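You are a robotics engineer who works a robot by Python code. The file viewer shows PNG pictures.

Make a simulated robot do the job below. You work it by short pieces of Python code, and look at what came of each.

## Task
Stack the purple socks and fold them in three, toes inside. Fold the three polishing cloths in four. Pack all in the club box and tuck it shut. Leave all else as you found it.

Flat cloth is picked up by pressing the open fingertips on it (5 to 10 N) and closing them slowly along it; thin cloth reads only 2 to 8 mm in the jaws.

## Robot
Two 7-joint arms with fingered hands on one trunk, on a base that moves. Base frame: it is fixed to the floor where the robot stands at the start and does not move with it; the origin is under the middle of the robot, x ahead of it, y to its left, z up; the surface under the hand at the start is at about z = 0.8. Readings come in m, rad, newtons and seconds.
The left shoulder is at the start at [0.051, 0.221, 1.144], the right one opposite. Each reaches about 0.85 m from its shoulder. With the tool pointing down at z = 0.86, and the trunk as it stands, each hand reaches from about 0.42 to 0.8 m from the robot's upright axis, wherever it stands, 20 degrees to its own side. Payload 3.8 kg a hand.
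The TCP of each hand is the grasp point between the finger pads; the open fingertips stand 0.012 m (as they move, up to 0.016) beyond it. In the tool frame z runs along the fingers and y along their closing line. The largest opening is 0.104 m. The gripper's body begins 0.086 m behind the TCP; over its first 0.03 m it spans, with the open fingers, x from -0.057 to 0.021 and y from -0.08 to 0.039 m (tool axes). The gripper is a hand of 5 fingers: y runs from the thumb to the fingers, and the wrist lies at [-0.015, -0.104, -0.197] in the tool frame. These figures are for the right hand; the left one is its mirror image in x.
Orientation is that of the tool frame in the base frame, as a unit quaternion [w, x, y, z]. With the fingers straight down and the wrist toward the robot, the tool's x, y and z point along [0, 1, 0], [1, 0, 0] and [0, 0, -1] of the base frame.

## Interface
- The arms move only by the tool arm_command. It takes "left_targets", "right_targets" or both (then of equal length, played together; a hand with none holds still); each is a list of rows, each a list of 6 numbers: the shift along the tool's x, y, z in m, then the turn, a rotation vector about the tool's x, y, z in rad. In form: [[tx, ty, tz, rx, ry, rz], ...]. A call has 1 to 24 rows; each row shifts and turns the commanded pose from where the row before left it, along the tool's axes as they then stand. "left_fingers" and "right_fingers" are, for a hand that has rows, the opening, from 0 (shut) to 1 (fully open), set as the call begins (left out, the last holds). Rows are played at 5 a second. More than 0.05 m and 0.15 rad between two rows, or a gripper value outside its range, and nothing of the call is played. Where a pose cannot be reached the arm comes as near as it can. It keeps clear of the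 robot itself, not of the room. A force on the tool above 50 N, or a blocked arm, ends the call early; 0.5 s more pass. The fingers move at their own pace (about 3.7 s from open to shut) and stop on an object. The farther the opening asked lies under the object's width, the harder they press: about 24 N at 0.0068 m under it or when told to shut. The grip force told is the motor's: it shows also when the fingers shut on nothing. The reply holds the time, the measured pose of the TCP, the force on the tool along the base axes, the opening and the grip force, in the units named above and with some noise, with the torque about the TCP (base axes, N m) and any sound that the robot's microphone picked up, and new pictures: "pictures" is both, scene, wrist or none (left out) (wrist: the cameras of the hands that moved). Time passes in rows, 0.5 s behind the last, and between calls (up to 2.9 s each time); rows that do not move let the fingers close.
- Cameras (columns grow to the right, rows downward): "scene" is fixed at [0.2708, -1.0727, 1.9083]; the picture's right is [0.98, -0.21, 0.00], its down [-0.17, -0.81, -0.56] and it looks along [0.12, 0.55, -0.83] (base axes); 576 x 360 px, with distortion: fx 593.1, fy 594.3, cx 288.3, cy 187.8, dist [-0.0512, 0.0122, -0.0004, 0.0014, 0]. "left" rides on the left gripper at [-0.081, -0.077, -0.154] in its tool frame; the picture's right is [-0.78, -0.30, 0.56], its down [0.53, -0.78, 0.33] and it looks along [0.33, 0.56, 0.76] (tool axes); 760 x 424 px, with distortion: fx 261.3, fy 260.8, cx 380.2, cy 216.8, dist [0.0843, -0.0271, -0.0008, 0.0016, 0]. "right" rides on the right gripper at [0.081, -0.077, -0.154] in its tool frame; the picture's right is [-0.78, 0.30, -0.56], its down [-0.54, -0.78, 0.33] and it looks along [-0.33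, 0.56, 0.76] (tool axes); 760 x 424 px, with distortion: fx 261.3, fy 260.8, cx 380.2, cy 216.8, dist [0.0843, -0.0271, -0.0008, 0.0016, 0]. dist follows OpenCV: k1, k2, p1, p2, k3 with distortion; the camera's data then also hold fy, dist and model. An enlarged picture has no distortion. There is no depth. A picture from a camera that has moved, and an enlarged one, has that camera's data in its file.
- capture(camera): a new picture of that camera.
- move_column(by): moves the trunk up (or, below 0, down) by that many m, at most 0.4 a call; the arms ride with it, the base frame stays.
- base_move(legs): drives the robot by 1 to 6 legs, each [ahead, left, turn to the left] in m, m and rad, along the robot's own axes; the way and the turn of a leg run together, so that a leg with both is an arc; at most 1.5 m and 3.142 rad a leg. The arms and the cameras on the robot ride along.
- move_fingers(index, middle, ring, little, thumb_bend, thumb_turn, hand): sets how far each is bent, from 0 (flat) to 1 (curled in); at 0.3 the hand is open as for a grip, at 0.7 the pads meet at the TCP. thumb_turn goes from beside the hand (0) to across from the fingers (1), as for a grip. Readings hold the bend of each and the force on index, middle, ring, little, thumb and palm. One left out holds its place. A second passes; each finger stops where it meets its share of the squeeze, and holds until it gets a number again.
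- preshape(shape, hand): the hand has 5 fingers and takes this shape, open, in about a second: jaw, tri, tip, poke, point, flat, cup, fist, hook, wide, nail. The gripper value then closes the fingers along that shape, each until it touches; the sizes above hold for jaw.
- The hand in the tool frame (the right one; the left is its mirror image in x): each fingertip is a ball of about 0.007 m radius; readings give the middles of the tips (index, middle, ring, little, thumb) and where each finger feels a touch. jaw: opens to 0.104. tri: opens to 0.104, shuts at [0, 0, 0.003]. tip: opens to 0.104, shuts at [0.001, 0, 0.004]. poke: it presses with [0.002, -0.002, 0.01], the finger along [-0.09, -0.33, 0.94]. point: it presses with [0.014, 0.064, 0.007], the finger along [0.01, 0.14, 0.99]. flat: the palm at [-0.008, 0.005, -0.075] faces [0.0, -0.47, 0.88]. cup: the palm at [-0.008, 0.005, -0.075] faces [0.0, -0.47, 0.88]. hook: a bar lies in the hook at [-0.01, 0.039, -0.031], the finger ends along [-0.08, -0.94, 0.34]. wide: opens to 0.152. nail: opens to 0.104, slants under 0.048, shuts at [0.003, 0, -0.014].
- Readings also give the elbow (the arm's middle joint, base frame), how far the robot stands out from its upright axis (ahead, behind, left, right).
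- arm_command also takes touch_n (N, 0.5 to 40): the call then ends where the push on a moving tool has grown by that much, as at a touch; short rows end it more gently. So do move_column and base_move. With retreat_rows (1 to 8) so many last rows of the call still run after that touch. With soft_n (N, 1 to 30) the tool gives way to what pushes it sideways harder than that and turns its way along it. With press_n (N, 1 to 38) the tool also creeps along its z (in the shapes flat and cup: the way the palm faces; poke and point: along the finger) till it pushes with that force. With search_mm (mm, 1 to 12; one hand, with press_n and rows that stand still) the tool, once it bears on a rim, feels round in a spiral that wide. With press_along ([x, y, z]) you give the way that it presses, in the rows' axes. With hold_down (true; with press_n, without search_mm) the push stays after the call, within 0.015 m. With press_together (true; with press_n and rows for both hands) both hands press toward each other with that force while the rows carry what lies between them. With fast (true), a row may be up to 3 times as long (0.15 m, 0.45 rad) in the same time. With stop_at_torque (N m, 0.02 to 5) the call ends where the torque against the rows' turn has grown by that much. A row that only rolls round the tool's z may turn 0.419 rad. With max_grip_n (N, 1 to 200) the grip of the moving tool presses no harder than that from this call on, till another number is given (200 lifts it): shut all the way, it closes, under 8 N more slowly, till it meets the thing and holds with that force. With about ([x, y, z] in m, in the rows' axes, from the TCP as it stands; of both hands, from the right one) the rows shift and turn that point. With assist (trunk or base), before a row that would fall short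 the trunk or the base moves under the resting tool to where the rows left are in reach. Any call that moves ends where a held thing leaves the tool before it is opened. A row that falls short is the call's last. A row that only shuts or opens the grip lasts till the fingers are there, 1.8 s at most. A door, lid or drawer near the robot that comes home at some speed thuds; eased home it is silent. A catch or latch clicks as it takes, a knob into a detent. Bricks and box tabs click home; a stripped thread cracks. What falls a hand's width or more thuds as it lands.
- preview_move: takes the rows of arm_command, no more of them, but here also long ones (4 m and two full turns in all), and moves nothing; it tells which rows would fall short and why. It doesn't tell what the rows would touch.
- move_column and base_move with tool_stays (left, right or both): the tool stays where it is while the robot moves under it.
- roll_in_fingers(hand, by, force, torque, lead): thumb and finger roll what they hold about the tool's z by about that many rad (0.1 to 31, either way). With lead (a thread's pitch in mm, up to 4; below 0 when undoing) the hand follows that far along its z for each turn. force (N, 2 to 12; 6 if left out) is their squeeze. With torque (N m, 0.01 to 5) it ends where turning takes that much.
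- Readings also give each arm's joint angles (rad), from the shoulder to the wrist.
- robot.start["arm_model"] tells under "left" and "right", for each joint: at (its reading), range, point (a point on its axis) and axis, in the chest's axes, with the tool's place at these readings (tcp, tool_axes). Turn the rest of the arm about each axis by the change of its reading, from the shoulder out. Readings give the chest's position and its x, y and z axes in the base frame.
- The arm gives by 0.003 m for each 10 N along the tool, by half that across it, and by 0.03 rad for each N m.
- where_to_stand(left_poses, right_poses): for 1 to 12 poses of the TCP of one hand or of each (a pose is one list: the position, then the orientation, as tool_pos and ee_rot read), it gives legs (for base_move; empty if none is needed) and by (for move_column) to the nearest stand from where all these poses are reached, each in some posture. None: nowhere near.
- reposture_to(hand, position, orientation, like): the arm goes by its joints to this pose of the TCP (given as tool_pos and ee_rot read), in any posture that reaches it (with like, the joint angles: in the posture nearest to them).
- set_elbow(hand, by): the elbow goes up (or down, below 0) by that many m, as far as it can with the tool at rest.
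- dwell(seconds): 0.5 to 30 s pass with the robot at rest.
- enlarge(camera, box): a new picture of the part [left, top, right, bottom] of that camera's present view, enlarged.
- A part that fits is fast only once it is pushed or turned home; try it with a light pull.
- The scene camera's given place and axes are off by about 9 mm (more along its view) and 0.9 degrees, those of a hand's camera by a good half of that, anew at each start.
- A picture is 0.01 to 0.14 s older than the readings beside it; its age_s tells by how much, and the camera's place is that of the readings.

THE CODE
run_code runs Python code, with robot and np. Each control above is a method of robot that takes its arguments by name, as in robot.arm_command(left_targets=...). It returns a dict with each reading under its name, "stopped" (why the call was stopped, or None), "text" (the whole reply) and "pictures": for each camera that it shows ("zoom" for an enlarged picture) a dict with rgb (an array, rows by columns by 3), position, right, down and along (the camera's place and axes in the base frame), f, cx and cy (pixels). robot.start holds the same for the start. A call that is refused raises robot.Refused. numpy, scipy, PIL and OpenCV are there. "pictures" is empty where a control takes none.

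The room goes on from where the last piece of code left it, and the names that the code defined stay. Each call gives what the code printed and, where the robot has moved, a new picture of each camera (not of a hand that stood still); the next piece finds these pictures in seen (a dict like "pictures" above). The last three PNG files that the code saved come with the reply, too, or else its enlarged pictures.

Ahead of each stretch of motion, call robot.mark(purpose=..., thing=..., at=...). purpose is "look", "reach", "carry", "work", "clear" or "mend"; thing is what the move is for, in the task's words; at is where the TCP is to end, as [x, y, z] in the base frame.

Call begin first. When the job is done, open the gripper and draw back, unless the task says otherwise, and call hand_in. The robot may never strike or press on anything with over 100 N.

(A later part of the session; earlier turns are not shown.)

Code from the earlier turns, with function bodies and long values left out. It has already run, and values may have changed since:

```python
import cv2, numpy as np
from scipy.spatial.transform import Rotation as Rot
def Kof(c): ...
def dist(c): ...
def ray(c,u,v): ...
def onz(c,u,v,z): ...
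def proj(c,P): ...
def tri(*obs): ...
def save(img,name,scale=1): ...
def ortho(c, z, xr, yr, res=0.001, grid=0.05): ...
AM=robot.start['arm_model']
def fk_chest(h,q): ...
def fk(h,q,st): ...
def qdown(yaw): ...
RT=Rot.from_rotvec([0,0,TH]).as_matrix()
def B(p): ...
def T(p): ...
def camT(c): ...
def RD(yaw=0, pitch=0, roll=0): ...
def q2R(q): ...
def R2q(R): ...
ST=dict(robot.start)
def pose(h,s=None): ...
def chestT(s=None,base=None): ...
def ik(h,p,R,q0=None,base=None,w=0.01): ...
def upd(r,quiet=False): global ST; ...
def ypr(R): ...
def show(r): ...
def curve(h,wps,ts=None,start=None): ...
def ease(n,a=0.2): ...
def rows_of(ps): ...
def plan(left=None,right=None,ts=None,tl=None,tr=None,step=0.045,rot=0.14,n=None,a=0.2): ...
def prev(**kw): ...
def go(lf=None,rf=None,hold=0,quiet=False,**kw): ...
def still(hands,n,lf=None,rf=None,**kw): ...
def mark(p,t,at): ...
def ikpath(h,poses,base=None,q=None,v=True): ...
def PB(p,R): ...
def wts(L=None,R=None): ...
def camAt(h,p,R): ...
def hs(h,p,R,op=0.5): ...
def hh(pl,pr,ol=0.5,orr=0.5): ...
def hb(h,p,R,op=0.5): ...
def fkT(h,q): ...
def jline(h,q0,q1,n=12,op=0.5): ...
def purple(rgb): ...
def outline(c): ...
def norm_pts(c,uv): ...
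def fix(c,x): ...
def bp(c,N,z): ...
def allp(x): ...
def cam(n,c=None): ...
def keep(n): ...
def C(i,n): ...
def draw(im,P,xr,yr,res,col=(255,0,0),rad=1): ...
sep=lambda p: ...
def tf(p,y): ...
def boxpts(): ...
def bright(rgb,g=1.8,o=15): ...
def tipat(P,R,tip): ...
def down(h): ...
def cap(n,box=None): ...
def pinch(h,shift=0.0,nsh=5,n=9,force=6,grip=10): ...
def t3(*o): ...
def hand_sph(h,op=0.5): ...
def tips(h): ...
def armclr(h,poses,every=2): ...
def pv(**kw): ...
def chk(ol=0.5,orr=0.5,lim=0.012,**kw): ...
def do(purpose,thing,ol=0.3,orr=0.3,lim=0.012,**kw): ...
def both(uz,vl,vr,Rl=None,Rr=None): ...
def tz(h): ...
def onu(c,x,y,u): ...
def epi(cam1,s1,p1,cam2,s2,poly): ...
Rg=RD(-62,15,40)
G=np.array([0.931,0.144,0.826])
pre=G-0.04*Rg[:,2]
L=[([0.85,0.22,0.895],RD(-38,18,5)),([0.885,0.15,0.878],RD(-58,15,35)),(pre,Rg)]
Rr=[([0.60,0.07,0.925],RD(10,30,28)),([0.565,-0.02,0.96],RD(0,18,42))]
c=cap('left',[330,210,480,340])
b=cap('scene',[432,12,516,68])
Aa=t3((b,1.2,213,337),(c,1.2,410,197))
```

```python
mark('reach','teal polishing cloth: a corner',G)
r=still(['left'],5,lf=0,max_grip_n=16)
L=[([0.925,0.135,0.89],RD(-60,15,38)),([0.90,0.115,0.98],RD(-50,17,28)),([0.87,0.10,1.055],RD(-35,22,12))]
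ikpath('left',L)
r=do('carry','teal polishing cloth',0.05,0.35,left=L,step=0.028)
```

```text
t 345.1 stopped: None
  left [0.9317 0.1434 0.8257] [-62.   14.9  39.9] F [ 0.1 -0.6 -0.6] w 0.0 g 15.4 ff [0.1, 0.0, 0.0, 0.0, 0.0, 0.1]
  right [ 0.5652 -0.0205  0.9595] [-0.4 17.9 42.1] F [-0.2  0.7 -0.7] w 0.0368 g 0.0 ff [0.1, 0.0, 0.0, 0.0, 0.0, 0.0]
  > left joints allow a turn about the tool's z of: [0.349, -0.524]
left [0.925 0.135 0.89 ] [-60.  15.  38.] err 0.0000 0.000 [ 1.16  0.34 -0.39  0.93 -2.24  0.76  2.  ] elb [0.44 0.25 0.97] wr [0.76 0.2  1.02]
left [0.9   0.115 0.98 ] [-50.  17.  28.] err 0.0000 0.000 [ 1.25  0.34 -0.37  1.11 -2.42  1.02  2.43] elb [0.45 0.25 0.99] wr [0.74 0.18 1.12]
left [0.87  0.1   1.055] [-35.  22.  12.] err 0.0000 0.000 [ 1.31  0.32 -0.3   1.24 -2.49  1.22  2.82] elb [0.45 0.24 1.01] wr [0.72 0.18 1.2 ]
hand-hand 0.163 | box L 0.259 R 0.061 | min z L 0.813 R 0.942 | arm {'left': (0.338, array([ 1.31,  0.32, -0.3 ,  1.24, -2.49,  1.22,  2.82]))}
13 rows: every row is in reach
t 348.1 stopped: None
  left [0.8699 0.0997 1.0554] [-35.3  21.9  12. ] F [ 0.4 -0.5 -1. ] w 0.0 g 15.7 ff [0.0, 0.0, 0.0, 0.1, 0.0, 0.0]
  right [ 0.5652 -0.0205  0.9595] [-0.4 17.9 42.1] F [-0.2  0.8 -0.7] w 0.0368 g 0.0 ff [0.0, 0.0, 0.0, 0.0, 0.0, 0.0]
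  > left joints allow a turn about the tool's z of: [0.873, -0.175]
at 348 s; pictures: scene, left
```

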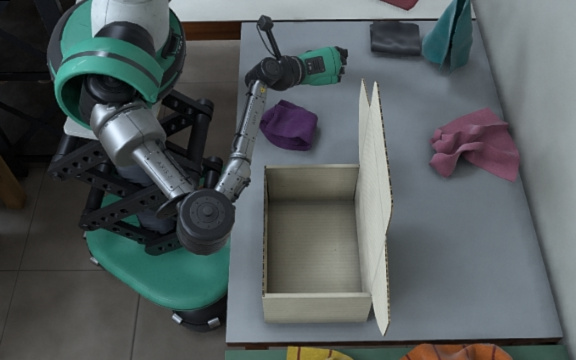

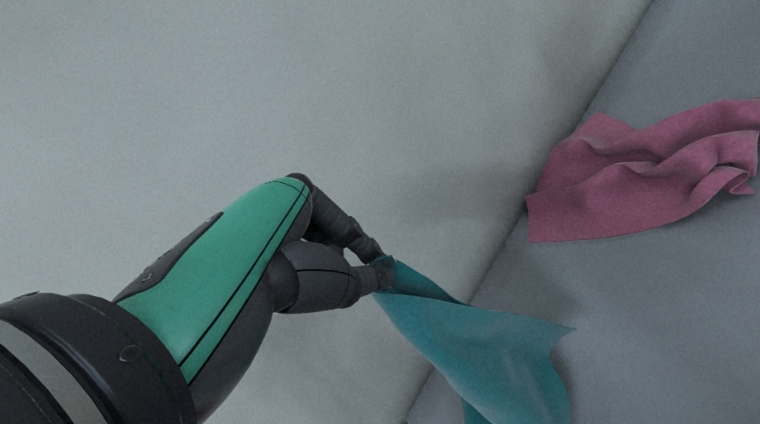

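```python
mark('carry','teal polishing cloth',[0.87,0.10,1.16])
r=upd(robot.move_column(by=0.11));print(ST['left_joint angles'],ST['right_joint angles'],T(np.array(ST['chest position'])))
L=[([0.77,0.10,1.165],RD(-25,20,-10)),([0.66,0.12,1.16],RD(-15,15,-32))]
Rr=[([0.55,-0.05,1.0],RD(0,12,50))]
ikpath('left',L);ikpath('left',L,q=[1.8,1.0,-1.7,1.7,1.0,-1.2,0.5]);ikpath('right',Rr)
chk(0.05,0.35,left=L,right=Rr);pv(left=L,right=Rr)
```

```text
t 350.1 stopped: None
  left [0.8703 0.1    1.1638] [-35.3  22.1  12.2] F [-0.2  0.1 -0.2] w 0.0 g 16.1 ff [0.0, 0.0, 0.1, 0.1, 0.0, 0.0]
  right [ 0.5656 -0.0202  1.0684] [-0.4 17.6 42.1] F [ 0.1  0.8 -0.4] w 0.0368 g 0.2 ff [0.0, 0.0, 0.1, 0.1, 0.0, 0.0]
[1.304, 0.323, -0.433, 1.005, -2.391, 1.073, 2.777] [0.702, 0.6, -0.822, 2.218, 0.447, -0.986, 1.285] [ 0.0912 -0.0333  1.2261]
left [0.77  0.1   1.165] [-25.  20. -10.] err 0.0000 0.000 [ 1.02  0.2   0.    1.46 -2.51  1.49  2.98] elb [0.4  0.22 1.08] wr [0.64 0.21 1.31]
left [0.66 0.12 1.16] [-15.  15. -32.] err 0.0000 0.000 [ 0.92 -0.21  0.5   1.87 -2.75  1.96  2.98] elb [0.38 0.12 1.05] wr [0.55 0.27 1.29]
left [0.77  0.1   1.165] [-25.  20. -10.] err 0.0000 0.000 [ 1.68  0.92 -1.39  1.46  1.53 -0.78  0.24] elb [0.37 0.38 1.24] wr [0.64 0.21 1.31]
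left [0.66 0.12 1.16] [-15.  15. -32.] err 0.0000 0.000 [ 1.62  1.29 -1.37  1.87  1.76 -0.71  0.47] elb [0.28 0.45 1.23] wr [0.55 0.27 1.29]
right [ 0.55 -0.05  1.  ] [ 0. 12. 50.] err 0.0000 0.000 [ 0.52  0.77 -0.8   2.18  0.57 -0.66  1.27] elb [ 0.21 -0.45  1.03] wr [ 0.42 -0.21  1.09]
hand-hand 0.189 | box L 0.305 R 0.042 | min z L 1.147 R 0.981 | arm {'left': (0.338, array([ 0.92, -0.21,  0.51,  1.87, -2.75,  1.96,  2.98])), 'right': (0.124, array([ 0.51,  0.77, -0.8 ,  2.17,  0.57, -0.66,  1.26]))}
7 rows: every row is in reach
at 350 s; pictures: scene, right, left
```

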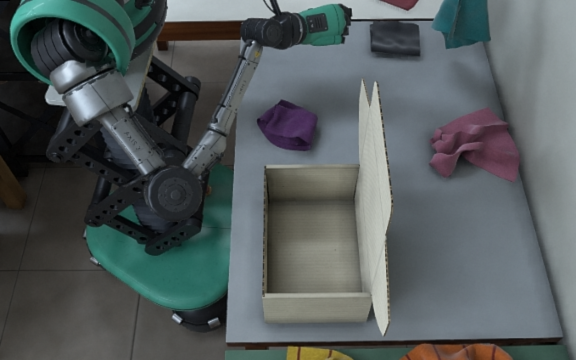

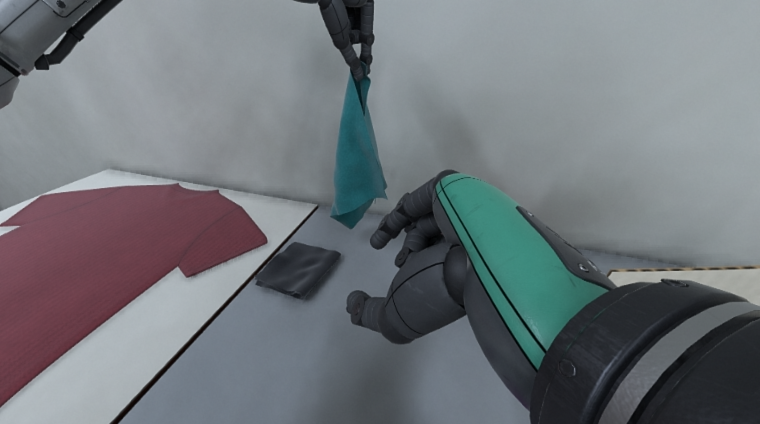

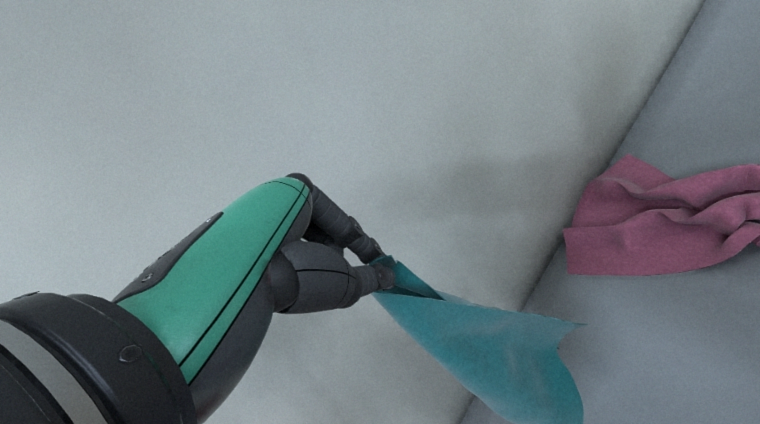

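```python
Ph=np.array([0.67,0.13,1.16]);Rh=RD(-15,15,-30)
q1=ik('left',Ph,Rh,[1.5,1.1,-1.2,1.8,1.6,-0.7,0.4])[0];print(q1.round(2))
jline('left',np.array(ST['left_joint angles']),q1)
```

```text
[ 1.48  1.26 -1.19  1.83  1.71 -0.77  0.45]
[0.87  0.1   1.164] [-35.3  22.2  12.2] elb [0.43 0.24 1.16] box 0.313 hh 0.186
[0.861 0.065 1.226] [-50.3  35.4  16.6] elb [0.43 0.26 1.16] box 0.332 hh 0.199
[0.841 0.043 1.289] [-64.4  48.   24.4] elb [0.42 0.29 1.17] box 0.350 hh 0.214
[0.817 0.036 1.346] [-77.2  59.4  34.3] elb [0.41 0.31 1.17] box 0.366 hh 0.228
[0.798 0.045 1.392] [-86.8  69.4  43.8] elb [0.4  0.33 1.18] box 0.381 hh 0.241
[0.79  0.067 1.42 ] [-85.   78.2  44.1] elb [0.39 0.35 1.19] box 0.395 hh 0.246
[0.792 0.093 1.424] [-37.9  82.5   0.4] elb [0.38 0.37 1.19] box 0.408 hh 0.253
[0.799 0.118 1.4  ] [  0.7  74.9 -34.4] elb [0.36 0.38 1.2 ] box 0.416 hh 0.259
[0.8   0.136 1.352] [  4.3  62.1 -35.1] elb [0.35 0.4  1.2 ] box 0.418 hh 0.260
[0.783 0.144 1.285] [  0.6  47.  -31. ] elb [0.33 0.42 1.21] box 0.396 hh 0.255
[0.74  0.141 1.216] [ -5.9  30.7 -28.5] elb [0.31 0.43 1.21] box 0.353 hh 0.215
[0.67 0.13 1.16] [-15.  15. -30.] elb [0.29 0.44 1.22] box 0.318 hh 0.160
at 350 s; pictures: none, as the robot has not moved
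```

```python
q0=np.array(ST['left_joint angles'])
def dev(h,qa,qb):
    P=np.array([fkT(h,qa*(1-t)+qb*t)[0] for t in np.linspace(0,1,15)]);d=P[-1]-P[0];d/=np.linalg.norm(d);E=P-P[0]
    return np.linalg.norm(E-np.outer(E@d,d),axis=1).max(),np.linalg.norm(np.diff(P,axis=0),axis=1).sum()
for pv_,Rv in(([0.80,0.11,1.16],RD(-30,45,5)),([0.80,0.11,1.16],RD(-25,55,5)),([0.80,0.11,1.16],RD(-15,55,5)),([0.82,0.11,1.16],RD(-20,60,5)),([0.82,0.11,1.16],RD(-10,45,10))):
    qv=ik('left',np.array(pv_),Rv,q0)[0]
    for Rh_ in(RD(-15,15,-30),RD(-15,35,-30),RD(-10,45,-25)):
        q1=ik('left',Ph,Rh_,[qv[0],qv[1]+0.4,qv[2]-0.3,1.8,qv[4]+3.14,-0.5,qv[6]-3.0])[0]
        print(ypr(Rv),qv.round(2),ypr(Rh_),q1.round(2),np.round(dev('left',qv,q1),3))
```

```text
[-30.  45.   5.] [ 0.76  0.41 -0.14  1.65 -2.4   0.85  2.92] [-15.  15. -30.] [ 0.83  0.94 -0.32  1.83  1.37 -1.15  0.44] [0.222 0.587]
[-30.  45.   5.] [ 0.76  0.41 -0.14  1.65 -2.4   0.85  2.92] [-15.  35. -30.] [ 0.48  0.94 -0.1   1.98  1.33 -0.77  0.26] [0.18 0.48]
[-30.  45.   5.] [ 0.76  0.41 -0.14  1.65 -2.4   0.85  2.92] [-10.  45. -25.] [ 0.32  0.79  0.01  2.13  0.94 -0.7   0.35] [0.167 0.439]
[-25.  55.   5.] [ 0.63  0.29 -0.06  1.72 -2.53  0.66  2.9 ] [-15.  15. -30.] [ 0.79  0.82 -0.2   1.83  1.29 -1.26  0.41] [0.213 0.569]
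[-25.  55.   5.] [ 0.63  0.29 -0.06  1.72 -2.53  0.66  2.9 ] [-15.  35. -30.] [ 0.47  0.8  -0.01  1.98  1.27 -0.9   0.21] [0.178 0.473]
[-25.  55.   5.] [ 0.63  0.29 -0.06  1.72 -2.53  0.66  2.9 ] [-10.  45. -25.] [ 0.32  0.71  0.05  2.13  0.94 -0.76  0.28] [0.162 0.422]
[-15.  55.   5.] [ 0.66 -0.3   0.29  1.77 -2.84  0.79  2.47] [-15.  15. -30.] [ 0.79  0.21  0.22  1.83  0.8  -1.74  0.14] [0.259 0.686]
[-15.  55.   5.] [ 0.66 -0.3   0.29  1.77 -2.84  0.79  2.47] [-15.  35. -30.] [ 0.56  0.22  0.28  1.98  0.96 -1.38 -0.04] [0.24  0.625]
[-15.  55.   5.] [ 0.66 -0.3   0.29  1.77 -2.84  0.79  2.47] [-10.  45. -25.] [ 0.42  0.14  0.27  2.13  0.82 -1.17 -0.12] [0.223 0.576]
[-20.  60.   5.] [ 0.63  0.17 -0.03  1.66 -2.67  0.53  2.88] [-15.  15. -30.] [ 0.76  0.73 -0.12  1.83  1.22 -1.34  0.38] [0.214 0.572]
[-20.  60.   5.] [ 0.63  0.17 -0.03  1.66 -2.67  0.53  2.88] [-15.  35. -30.] [ 0.47  0.7   0.04  1.98  1.22 -0.99  0.17] [0.183 0.484]
[-20.  60.   5.] [ 0.63  0.17 -0.03  1.66 -2.67  0.53  2.88] [-10.  45. -25.] [ 0.33  0.63  0.08  2.13  0.94 -0.82  0.22] [0.164 0.426]
[-10.  45.  10.] [ 0.76  0.18 -0.05  1.64 -2.84  0.87  2.98] [-15.  15. -30.] [ 0.76  0.7  -0.1   1.83  1.2  -1.36  0.38] [0.242 0.665]
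[-10.  45.  10.] [ 0.76  0.18 -0.05  1.64 -2.84  0.87  2.98] [-15.  35. -30.] [ 0.47  0.67  0.06  1.98  1.2  -1.01  0.17] [0.204 0.568]
[-10.  45.  10.] [ 0.76  0.18 -0.05  1.64 -2.84  0.87  2.98] [-10.  45. -25.] [ 0.32  0.66  0.07  2.13  0.94 -0.8   0.25] [0.182 0.494]
at 350 s; pictures: none, as the robot has not moved
```

```python
from scipy.optimize import minimize
rg=np.array(AM['left']['range'])
def plen(h,qs,n=8):
    Q=np.vstack([[a*(1-t)+b*t for t in np.linspace(0,1,n,endpoint=False)] for a,b in zip(qs[:-1],qs[1:])]+[[qs[-1]]])
    F=[fkT(h,q) for q in Q];P=np.array([f[0] for f in F])
    ang=sum(np.linalg.norm(Rot.from_matrix(a[1].T@b[1]).as_rotvec()) for a,b in zip(F[:-1],F[1:]))
    return np.linalg.norm(np.diff(P,axis=0),axis=1).sum(),ang,P
Rh=RD(-15,25,-30)
best=None
for g in([1.5,1.1,-1.2,1.8,1.6,-0.7,0.4],[2.0,1.1,-1.8,1.8,1.6,-0.5,0.8]):
    q1=ik('left',Ph,Rh,g)[0]
    for qv0 in((q0+q1)/2,):
        def f(qv):
            l,a_,P=plen('left',[q0,qv,q1]);return l+0.06*a_+5*max(0,1.15-P[:,2].min())
        s=minimize(f,qv0,method='Powell',bounds=list(zip(rg[:,0]+.1,rg[:,1]-.1)),options=dict(maxfev=900))
        l,a_,P=plen('left',[q0,s.x,q1]);print(q1.round(2),s.x.round(2),round(l,3),round(a_,2),P.min(0).round(2),P.max(0).round(2))
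        if best is None or s.fun<best[0]: best=(s.fun,s.x,q1)
qv,q1=best[1:]
jline('left',q0,qv,6);jline('left',qv,q1,6)
```

```text
[ 1.42  1.34 -1.21  1.92  1.67 -0.54  0.4 ] [ 0.97  0.92 -0.83  1.46 -0.25  0.27  1.49] 0.347 1.98 [0.67 0.06 1.15] [0.87 0.15 1.21]
[ 1.93  1.35 -1.78  1.92  1.79 -0.44  0.37] [ 1.17  0.98 -1.08  1.5  -0.23  0.3   1.5 ] 0.369 1.96 [0.67 0.04 1.15] [0.87 0.14 1.21]
[0.87  0.1   1.164] [-35.3  22.2  12.2] elb [0.43 0.24 1.16] box 0.313 hh 0.186
[0.855 0.075 1.17 ] [-50.4  32.   14.2] elb [0.42 0.27 1.14] box 0.318 hh 0.177
[0.833 0.061 1.179] [-61.2  42.5  17. ] elb [0.4  0.31 1.13] box 0.323 hh 0.173
[0.812 0.062 1.185] [-65.3  52.6  18. ] elb [0.38 0.33 1.12] box 0.326 hh 0.173
[0.8   0.08  1.179] [-58.4  60.4  12.1] elb [0.36 0.36 1.12] box 0.327 hh 0.171
[0.794 0.111 1.15 ] [-38.5  62.1  -3.7] elb [0.33 0.39 1.12] box 0.334 hh 0.170
[0.794 0.111 1.15 ] [-38.5  62.1  -3.7] elb [0.33 0.39 1.12] box 0.334 hh 0.170
[0.796 0.128 1.193] [-22.6  63.4 -15.2] elb [0.33 0.4  1.14] box 0.347 hh 0.190
[0.789 0.142 1.208] [-10.5  58.1 -24. ] elb [0.32 0.42 1.16] box 0.363 hh 0.206
[0.769 0.149 1.2  ] [ -6.6  48.5 -27. ] elb [0.3  0.43 1.18] box 0.363 hh 0.222
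[0.73  0.145 1.18 ] [ -8.7  36.8 -27.9] elb [0.29 0.44 1.2 ] box 0.342 hh 0.197
[0.67 0.13 1.16] [-15.  25. -30.] elb [0.27 0.45 1.21] box 0.317 hh 0.158
at 350 s; pictures: none, as the robot has not moved
```

```python
def quat(R):
    x,y,z,w=Rot.from_matrix(RT@R).as_quat();return [float(w),float(x),float(y),float(z)]
def repo(h,q):
    p,R,_=fkT(h,np.array(q));return upd(robot.reposture_to(hand=h,position=[float(x) for x in B(p)],orientation=quat(R),like=[float(x) for x in q]))
mark('carry','teal polishing cloth',Ph)
r=repo('left',qv);print(ST['left_joint angles'])
if not r['stopped']:
    r=repo('left',q1);print(ST['left_joint angles'])
zl=cap('left');zs=cap('scene',[290,0,450,100]);zr=cap('right')
save(bright(zs['rgb']),'b.png',1.5)
```

```text
t 353.9 stopped: None
  left [0.7951 0.1113 1.1493] [-39.   61.9  -3.4] F [-0.2 -0.  -0.3] w 0.0 g 16.3 ff [0.0, 0.1, 0.0, 0.0, 0.0, 0.1]
  right [ 0.5656 -0.0201  1.0697] [-0.4 17.7 42.1] F [-0.3  0.8 -0.8] w 0.0368 g 0.1 ff [0.0, 0.0, 0.1, 0.0, 0.0, 0.0]
[1.138, 0.988, -1.077, 1.456, 0.201, 0.276, 1.148]
t 356.7 stopped: None
  left [0.6697 0.1301 1.1584] [-15.   24.9 -29.9] F [ 0.1 -0.1 -0.6] w 0.0 g 16.1 ff [0.1, 0.0, 0.1, 0.0, 0.1, 0.1]
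  right [ 0.5655 -0.0201  1.0699] [-0.4 17.7 42.1] F [-0.1  1.  -0.4] w 0.0368 g 0.2 ff [0.0, 0.0, 0.0, 0.1, 0.1, 0.1]
[1.347, 1.339, -1.131, 1.925, 1.648, -0.553, 0.417]
at 357 s; pictures: scene, left, b.png
```

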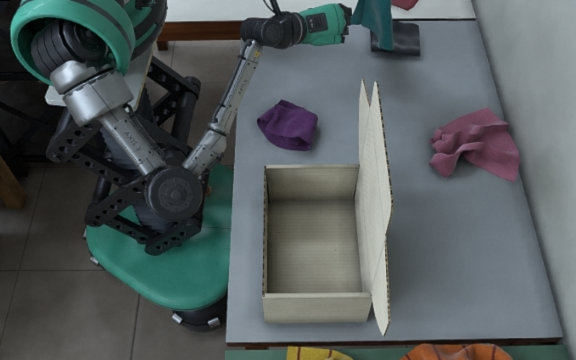

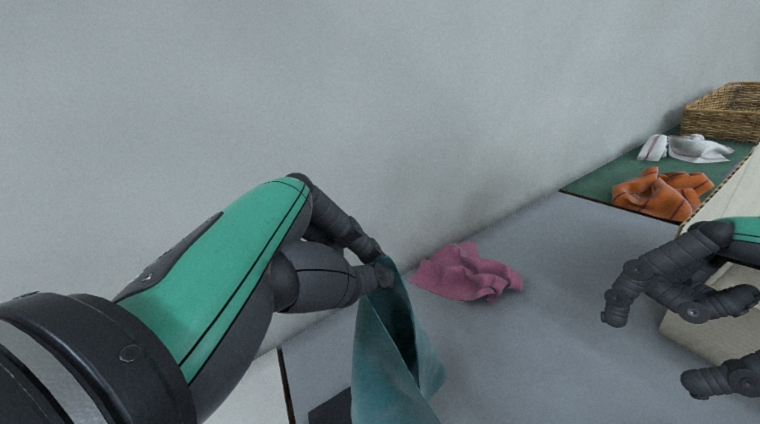

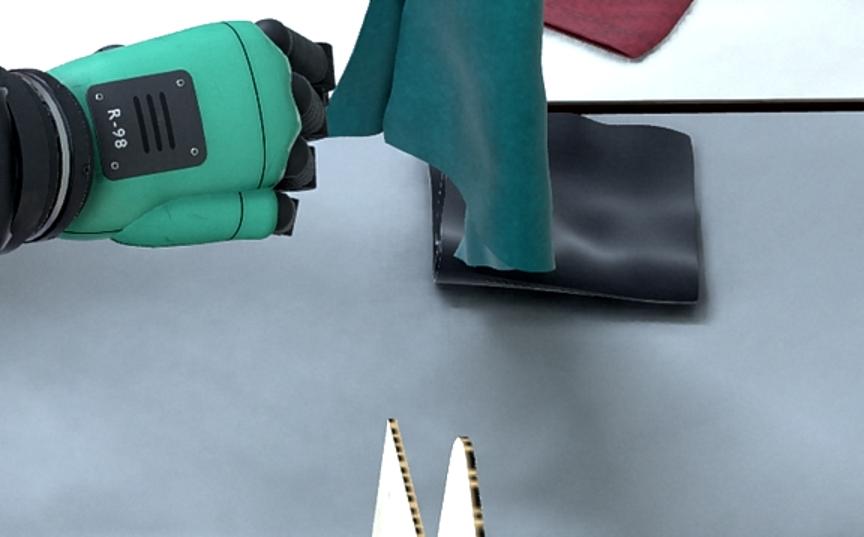

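```python
zl=cap('left',[300,240,520,424]);zr=cap('right');zs=cap('scene',[335,0,425,60])
save(bright(zl['rgb'],2.0),'a.png',1.4);save(bright(zr['rgb'],2.0),'c.png',1.6);save(bright(zs['rgb'],2.0),'b.png',1.4)
```

```text
at 360 s; pictures: a.png, c.png, b.png
```

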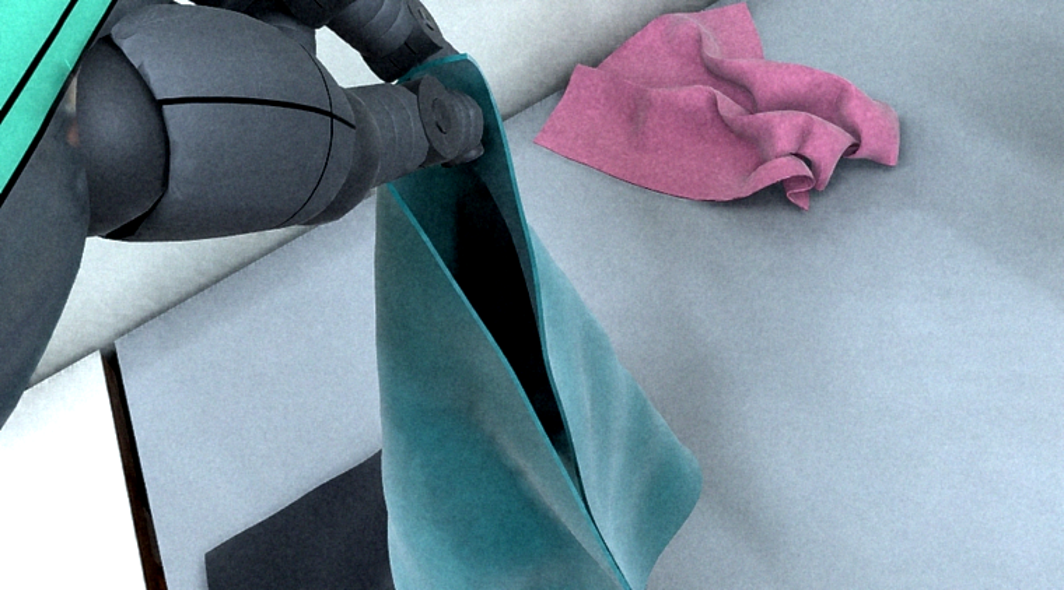

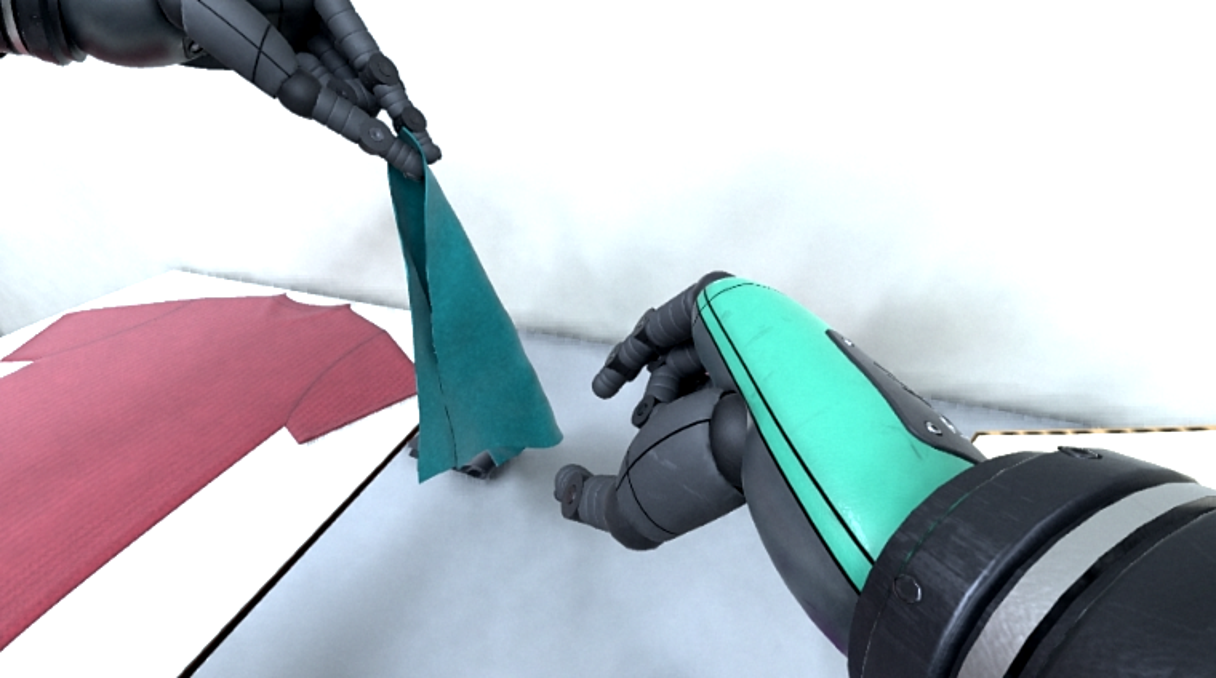

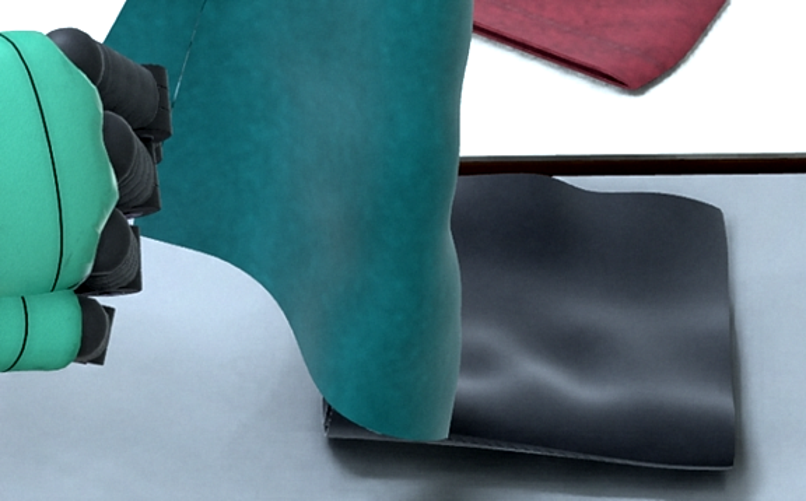

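```python
zr=cap('right',[225,190,375,320]);zl=cap('left',[340,330,480,424]);zs=cap('scene',[335,0,405,55])
save(bright(zl['rgb'],2.0),'a.png',1.2);save(bright(zr['rgb'],2.0),'c.png',1.6);save(bright(zs['rgb'],2.0),'b.png',1.2)
```

```text
at 363 s; pictures: a.png, c.png, b.png
```

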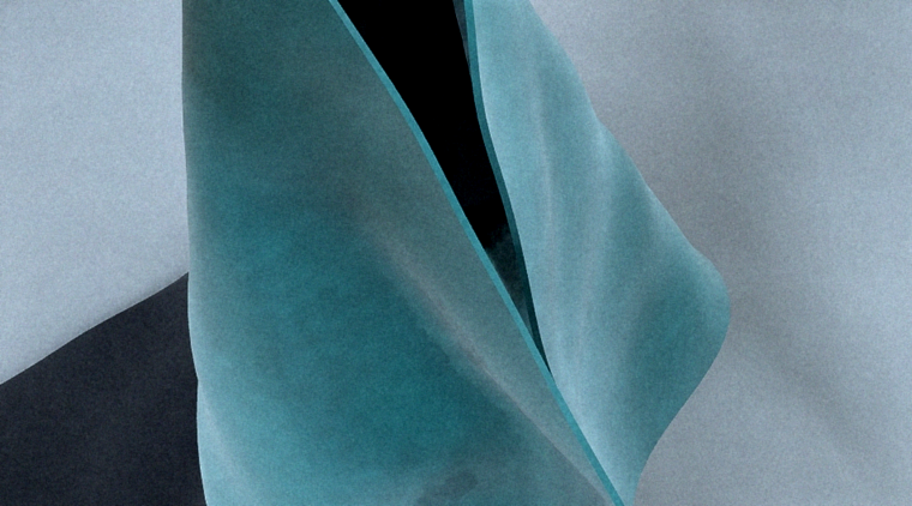

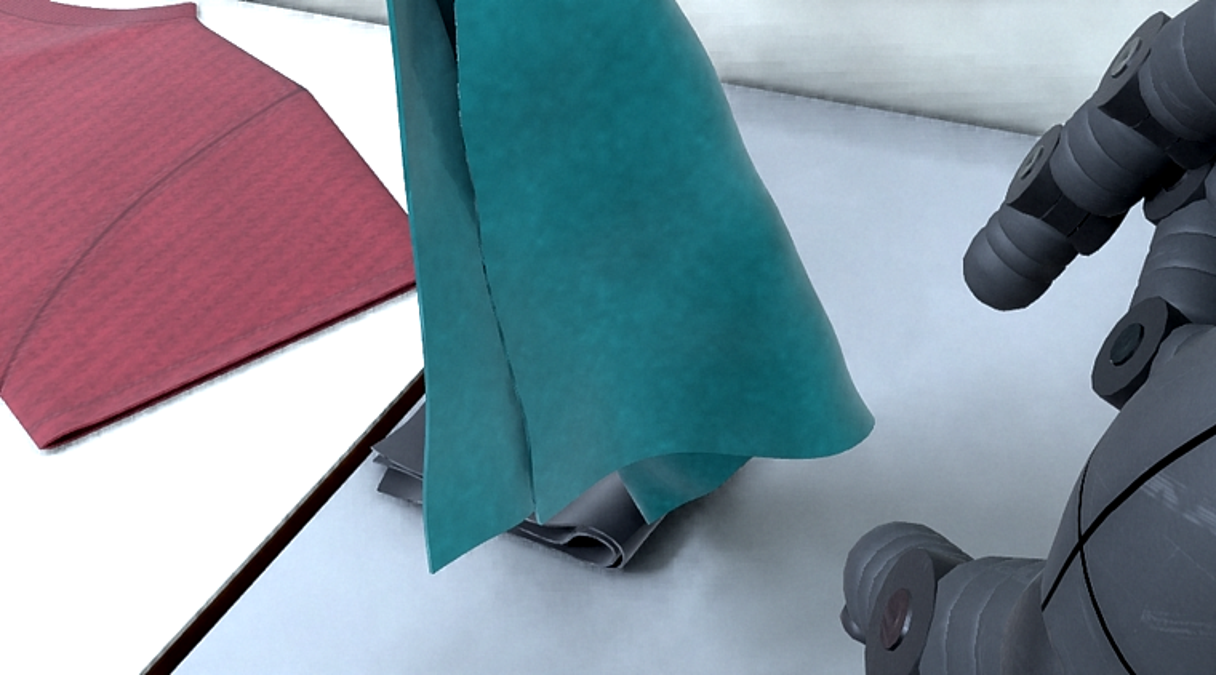

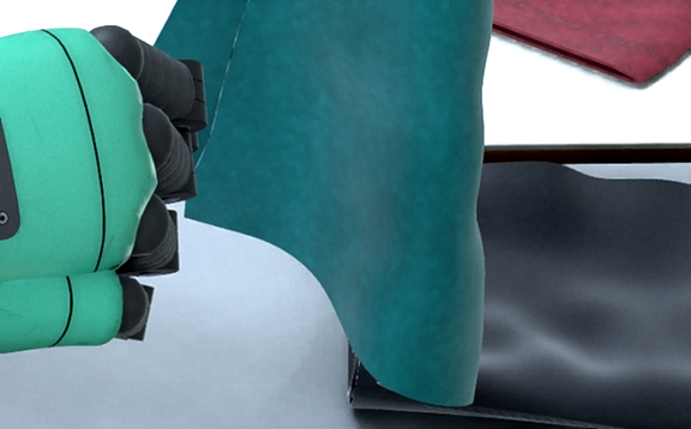

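```python
L=[([0.66,0.125,1.155],RD(35,-18,-30))]
Rr=[([0.53,-0.01,1.0],RD(-28,9,50)),([0.495,0.01,0.95],RD(-52,0,55))]
ikpath('left',L);ikpath('right',Rr)
r=do('reach','teal polishing cloth: its next corner',0.05,0.35,left=L,right=Rr,n=15,a=0.35)
```

```text
left [0.66  0.125 1.155] [ 35. -18. -30.] err 0.0000 0.000 [ 1.65  1.06 -1.24  1.84  1.33 -1.44  1.71] elb [0.34 0.41 1.23] wr [0.56 0.19 1.34]
right [ 0.53 -0.01  1.  ] [-28.   9.  50.] err 0.0000 0.000 [ 0.37  0.41 -0.94  2.29 -0.27 -1.25  1.77] elb [ 0.2  -0.36  0.96] wr [ 0.35 -0.1   1.1 ]
right [0.495 0.01  0.95 ] [-52.  -0.  55.] err 0.0000 0.000 [ 0.2   0.19 -1.12  2.14 -0.77 -1.49  2.18] elb [ 0.16 -0.29  0.93] wr [ 0.3  -0.01  1.05]
hand-hand 0.166 | box L 0.305 R 0.077 | min z L 1.141 R 0.923 | arm {'left': (0.426, array([ 1.59,  1.04, -1.17,  1.84,  1.31, -1.47,  1.7 ])), 'right': (0.141, array([ 0.17,  0.17, -1.1 ,  2.14, -0.79, -1.47,  2.16]))}
15 rows: every row is in reach
t 366.9 stopped: None
  left [0.6603 0.1259 1.1559] [ 34.8 -18.  -29.9] F [-0.  -0.3 -0.8] w 0.0 g 16.1 ff [0.0, 0.0, 0.0, 0.0, 0.0, 0.0]
  right [0.4948 0.0098 0.9493] [-52.1   0.4  55.2] F [-0.   0.5 -0.1] w 0.0368 g 0.1 ff [0.0, 0.0, 0.1, 0.1, 0.0, 0.0]
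  > left joints allow a turn about the tool's z of: [3.142, -2.094]
  > right joints allow a turn about the tool's z of: [0.349, -6.283]
at 367 s; pictures: scene, right, left
```

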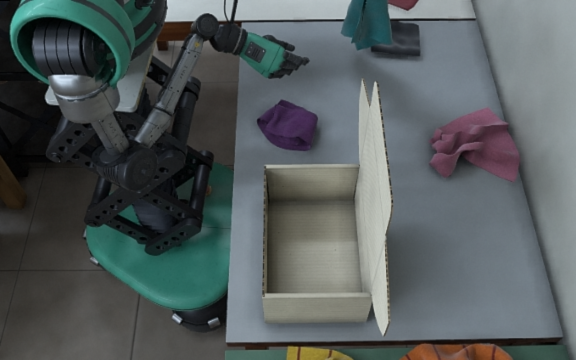

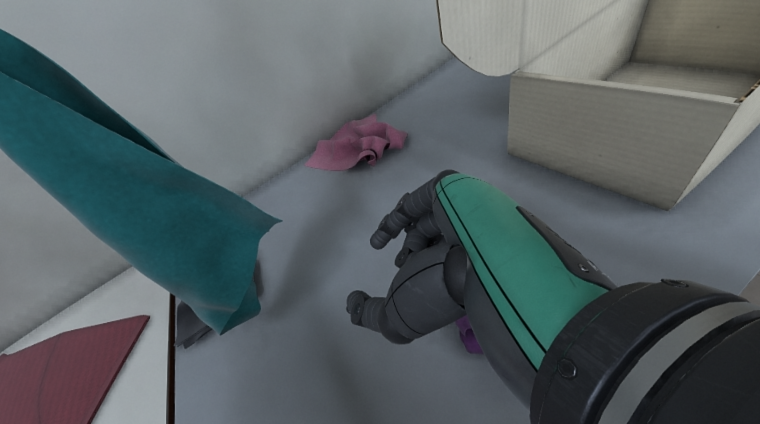

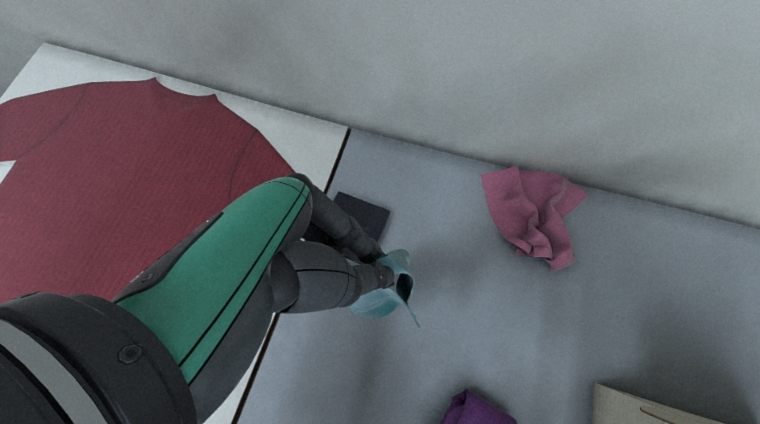

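```python
zr=cap('right',[60,100,380,380]);zl=cap('left');zs=cap('scene',[315,0,415,70])
save(bright(zl['rgb'],1.8),'a.png',1.2);save(bright(zr['rgb'],2.0),'c.png',1.6);save(bright(zs['rgb'],2.0),'b.png',1.5)
```

```text
at 368 s; pictures: a.png, c.png, b.png
```

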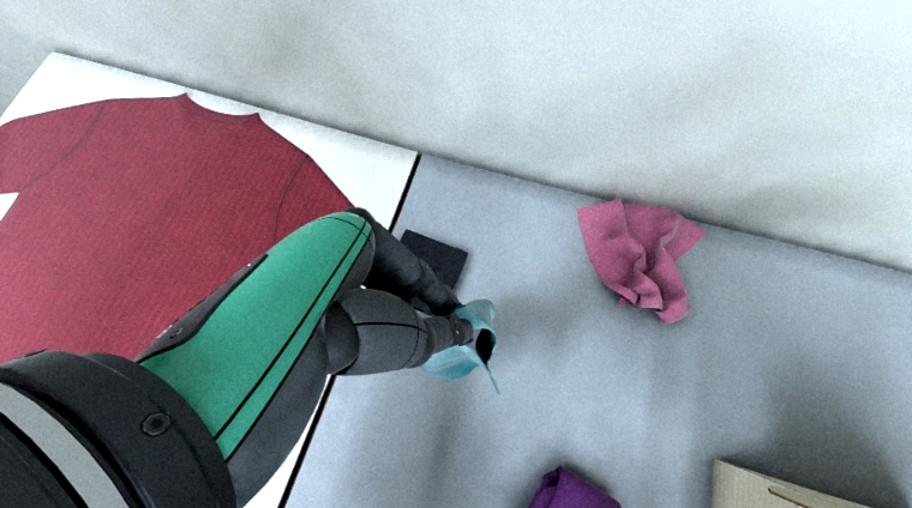

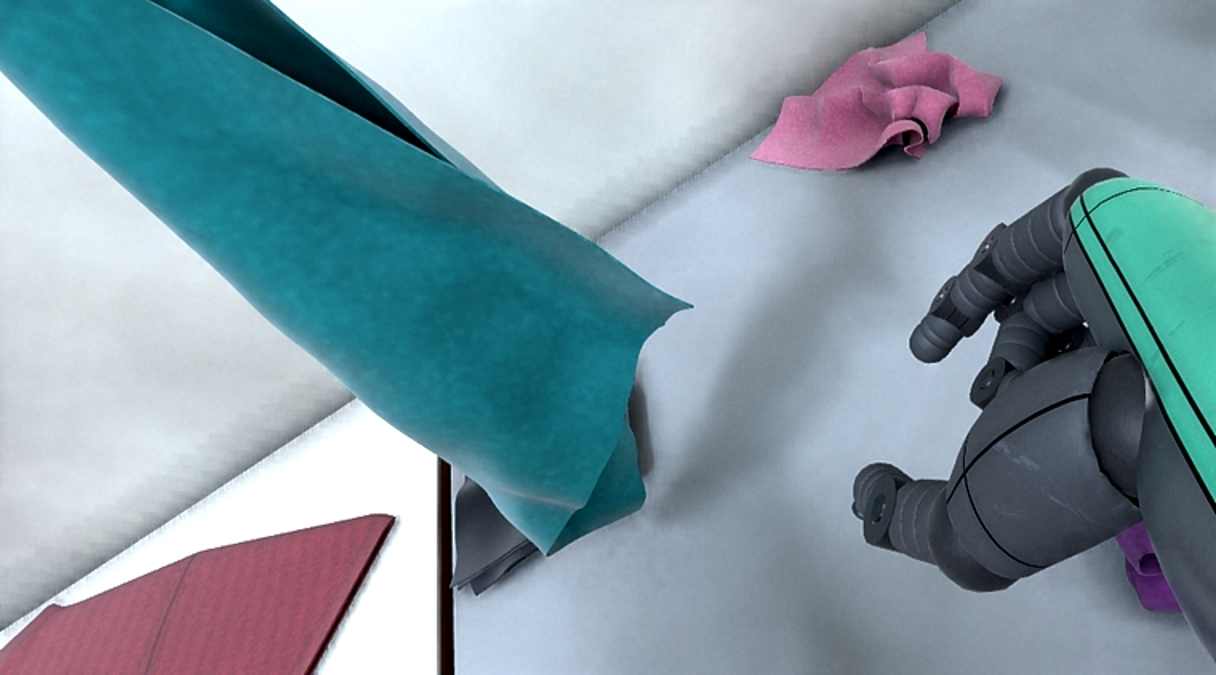

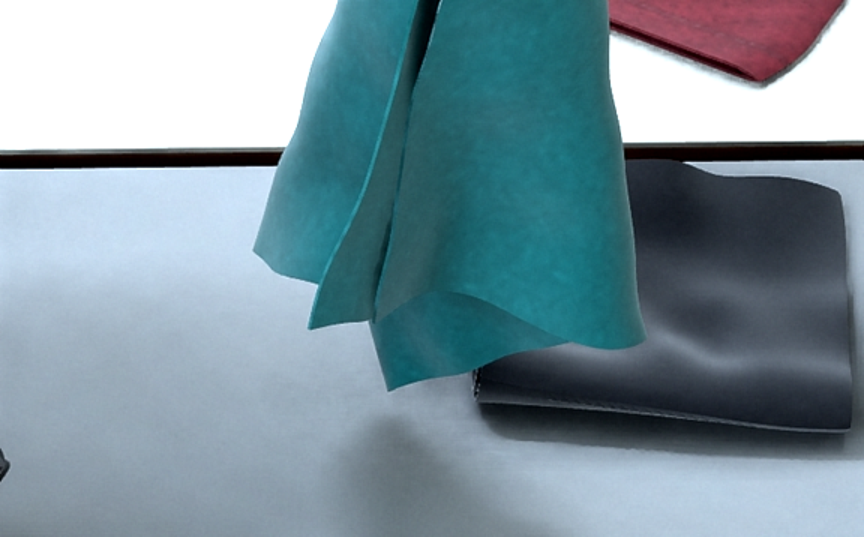

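```python
K=t3((zs,1.5,310,329),(zr,1.6,692,306));print('E1 corner',K,t3((zs,1.5,310,329),(zl,1.2,498,393)),np.linalg.norm(K[0]-pose('left')[0]))
ed=[(692,306),(640,275),(590,240),(520,200),(450,165)]
for p in((325,275),(350,220),(375,160)): print(p,epi(zs,1.5,p,zr,1.6,ed))
print('hem',epi(zs,1.5,(370,321),zr,1.6,[(692,306),(665,322),(645,345),(635,380)]))
print('D',t3((zs,1.5,389,390),(zr,1.6,549,555)))
for R1 in(RD(120,-25,-15),RD(110,-25,-25),RD(130,-30,-20)):
    print();ikpath('left',[([0.64,0.14,1.14],RD(80,-22,-22))]+[([u,0.245,z],R1) for u,z in((0.55,1.07),(0.62,0.98),(0.68,0.905),(0.57,0.828))])
```

```text
E1 corner (array([0.6169, 0.056 , 0.9436]), [0.0021, 0.0021]) (array([0.6157, 0.0563, 0.9408]), [0.0006, 0.0006]) 0.22770126481651895
(325, 275) (array([0.6198, 0.061 , 0.9583]), [0.0002, 0.0002], array([663., 289.]))
(350, 220) (array([0.6263, 0.0664, 0.9747]), [0.0, 0.0], array([622., 263.]))
(375, 160) (array([0.6325, 0.0718, 0.9928]), [0.0002, 0.0002], array([576., 232.]))
hem (array([0.6361, 0.0677, 0.9332]), [0.0001, 0.0001], array([677., 315.]))
D (array([0.6706, 0.2063, 0.8038]), [0.0226, 0.0226])

left [0.64 0.14 1.14] [ 80. -22. -22.] err 0.0000 0.000 [ 1.66  0.91 -1.24  1.85  1.23 -1.89  2.49] elb [0.37 0.38 1.24] wr [0.55 0.13 1.34]
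left [0.55  0.245 1.07 ] [120. -25. -15.] err 0.0079 0.069 [ 1.27  1.25 -0.98  2.1   1.34 -1.99  2.98] elb [0.28 0.44 1.2 ] wr [0.5  0.21 1.28]
left [0.62  0.245 0.98 ] [120. -25. -15.] err 0.0000 0.000 [ 1.19  1.07 -1.12  1.84  1.11 -1.84  2.98] elb [0.32 0.41 1.16] wr [0.57 0.2  1.19]
left [0.68  0.245 0.905] [120. -25. -15.] err 0.0000 0.000 [ 1.16  0.88 -1.2   1.51  0.99 -1.67  2.88] elb [0.35 0.38 1.14] wr [0.63 0.2  1.12]
left [0.57  0.245 0.828] [120. -25. -15.] err 0.0000 0.000 [ 0.53  0.98 -0.78  1.88  0.74 -1.68  2.98] elb [0.27 0.41 1.07] wr [0.52 0.2  1.04]

left [0.64 0.14 1.14] [ 80. -22. -22.] err 0.0000 0.000 [ 1.66  0.91 -1.24  1.85  1.23 -1.89  2.49] elb [0.37 0.38 1.24] wr [0.55 0.13 1.34]
left [0.55  0.245 1.07 ] [110. -25. -25.] err 0.0025 0.022 [ 1.01  1.26 -0.74  2.25  1.14 -1.99  2.98] elb [0.27 0.45 1.18] wr [0.47 0.2  1.27]
left [0.62  0.245 0.98 ] [110. -25. -25.] err 0.0000 0.000 [ 0.95  1.08 -0.9   1.98  0.88 -1.82  2.92] elb [0.3  0.42 1.14] wr [0.54 0.19 1.18]
left [0.68  0.245 0.905] [110. -25. -25.] err 0.0000 0.000 [ 0.95  0.91 -1.    1.66  0.74 -1.64  2.84] elb [0.33 0.38 1.11] wr [0.6  0.19 1.11]
left [0.57  0.245 0.828] [110. -25. -25.] err 0.0000 0.000 [ 0.41  1.02 -0.75  1.99  0.54 -1.6   2.98] elb [0.25 0.41 1.07] wr [0.49 0.19 1.03]

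left [0.64 0.14 1.14] [ 80. -22. -22.] err 0.0000 0.000 [ 1.66  0.91 -1.24  1.85  1.23 -1.89  2.49] elb [0.37 0.38 1.24] wr [0.55 0.13 1.34]
left [0.55  0.245 1.07 ] [130. -30. -20.] err 0.0238 0.213 [ 0.64  1.19 -0.3   2.18  1.16 -1.99  2.98] elb [0.26 0.44 1.14] wr [0.48 0.24 1.27]
left [0.62  0.245 0.98 ] [130. -30. -20.] err 0.0078 0.067 [ 0.67  0.87 -0.48  1.91  0.76 -1.99  2.98] elb [0.3  0.39 1.07] wr [0.55 0.21 1.18]
left [0.68  0.245 0.905] [130. -30. -20.] err 0.0000 0.000 [ 0.76  0.7  -0.63  1.57  0.6  -1.84  2.94] elb [0.33 0.34 1.06] wr [0.62 0.19 1.11]
left [0.57  0.245 0.828] [130. -30. -20.] err 0.0000 0.000 [ 0.22  0.69 -0.36  1.92  0.4  -1.81  2.98] elb [0.23 0.36 1.  ] wr [0.51 0.19 1.04]
at 368 s; pictures: none, as the robot has not moved
```

```python
Rg=RD(-55,0,55);G=np.array([0.628,0.0638,0.956])
Rr=[([0.56,0.02,0.962],Rg),(G-[0.025,0.0175,-0.004],Rg),(G,Rg)]
r=do('reach','teal polishing cloth: its next corner',0.05,0.3,right=Rr,step=0.02,rf=0.28)
zs=cap('scene',[315,0,395,60]);zr=cap('right',[280,190,460,350]);zl=cap('left',[370,260,470,370])
save(bright(zs['rgb'],2.0),'b.png',1.3);save(bright(zr['rgb'],2.0),'c.png',1.3);save(bright(zl['rgb'],2.0),'a.png',1.3)
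```

```text
hand-hand 0.117 | box L 0.306 R 0.151 | min z L 1.142 R 0.922 | arm {'right': (0.167, array([ 0.43, -0.16, -0.94,  1.61, -0.71, -1.33,  2.16]))}
10 rows: every row is in reach
t 371.9 stopped: None
  left [0.6606 0.1258 1.1559] [ 34.9 -17.8 -29.9] F [-0.1 -0.5 -0.6] w 0.0 g 16.1 ff [0.0, 0.0, 0.0, 0.0, 0.1, 0.0]
  right [0.6285 0.0637 0.9556] [-54.9  -0.2  55.1] F [-0.   0.5 -0.6] w 0.0288 g 0.1 ff [0.0, 0.0, 0.1, 0.0, 0.1, 0.0]
  > right joints allow a turn about the tool's z of: [0.524, -3.665]
at 372 s; pictures: scene, right, b.png, c.png, a.png
```

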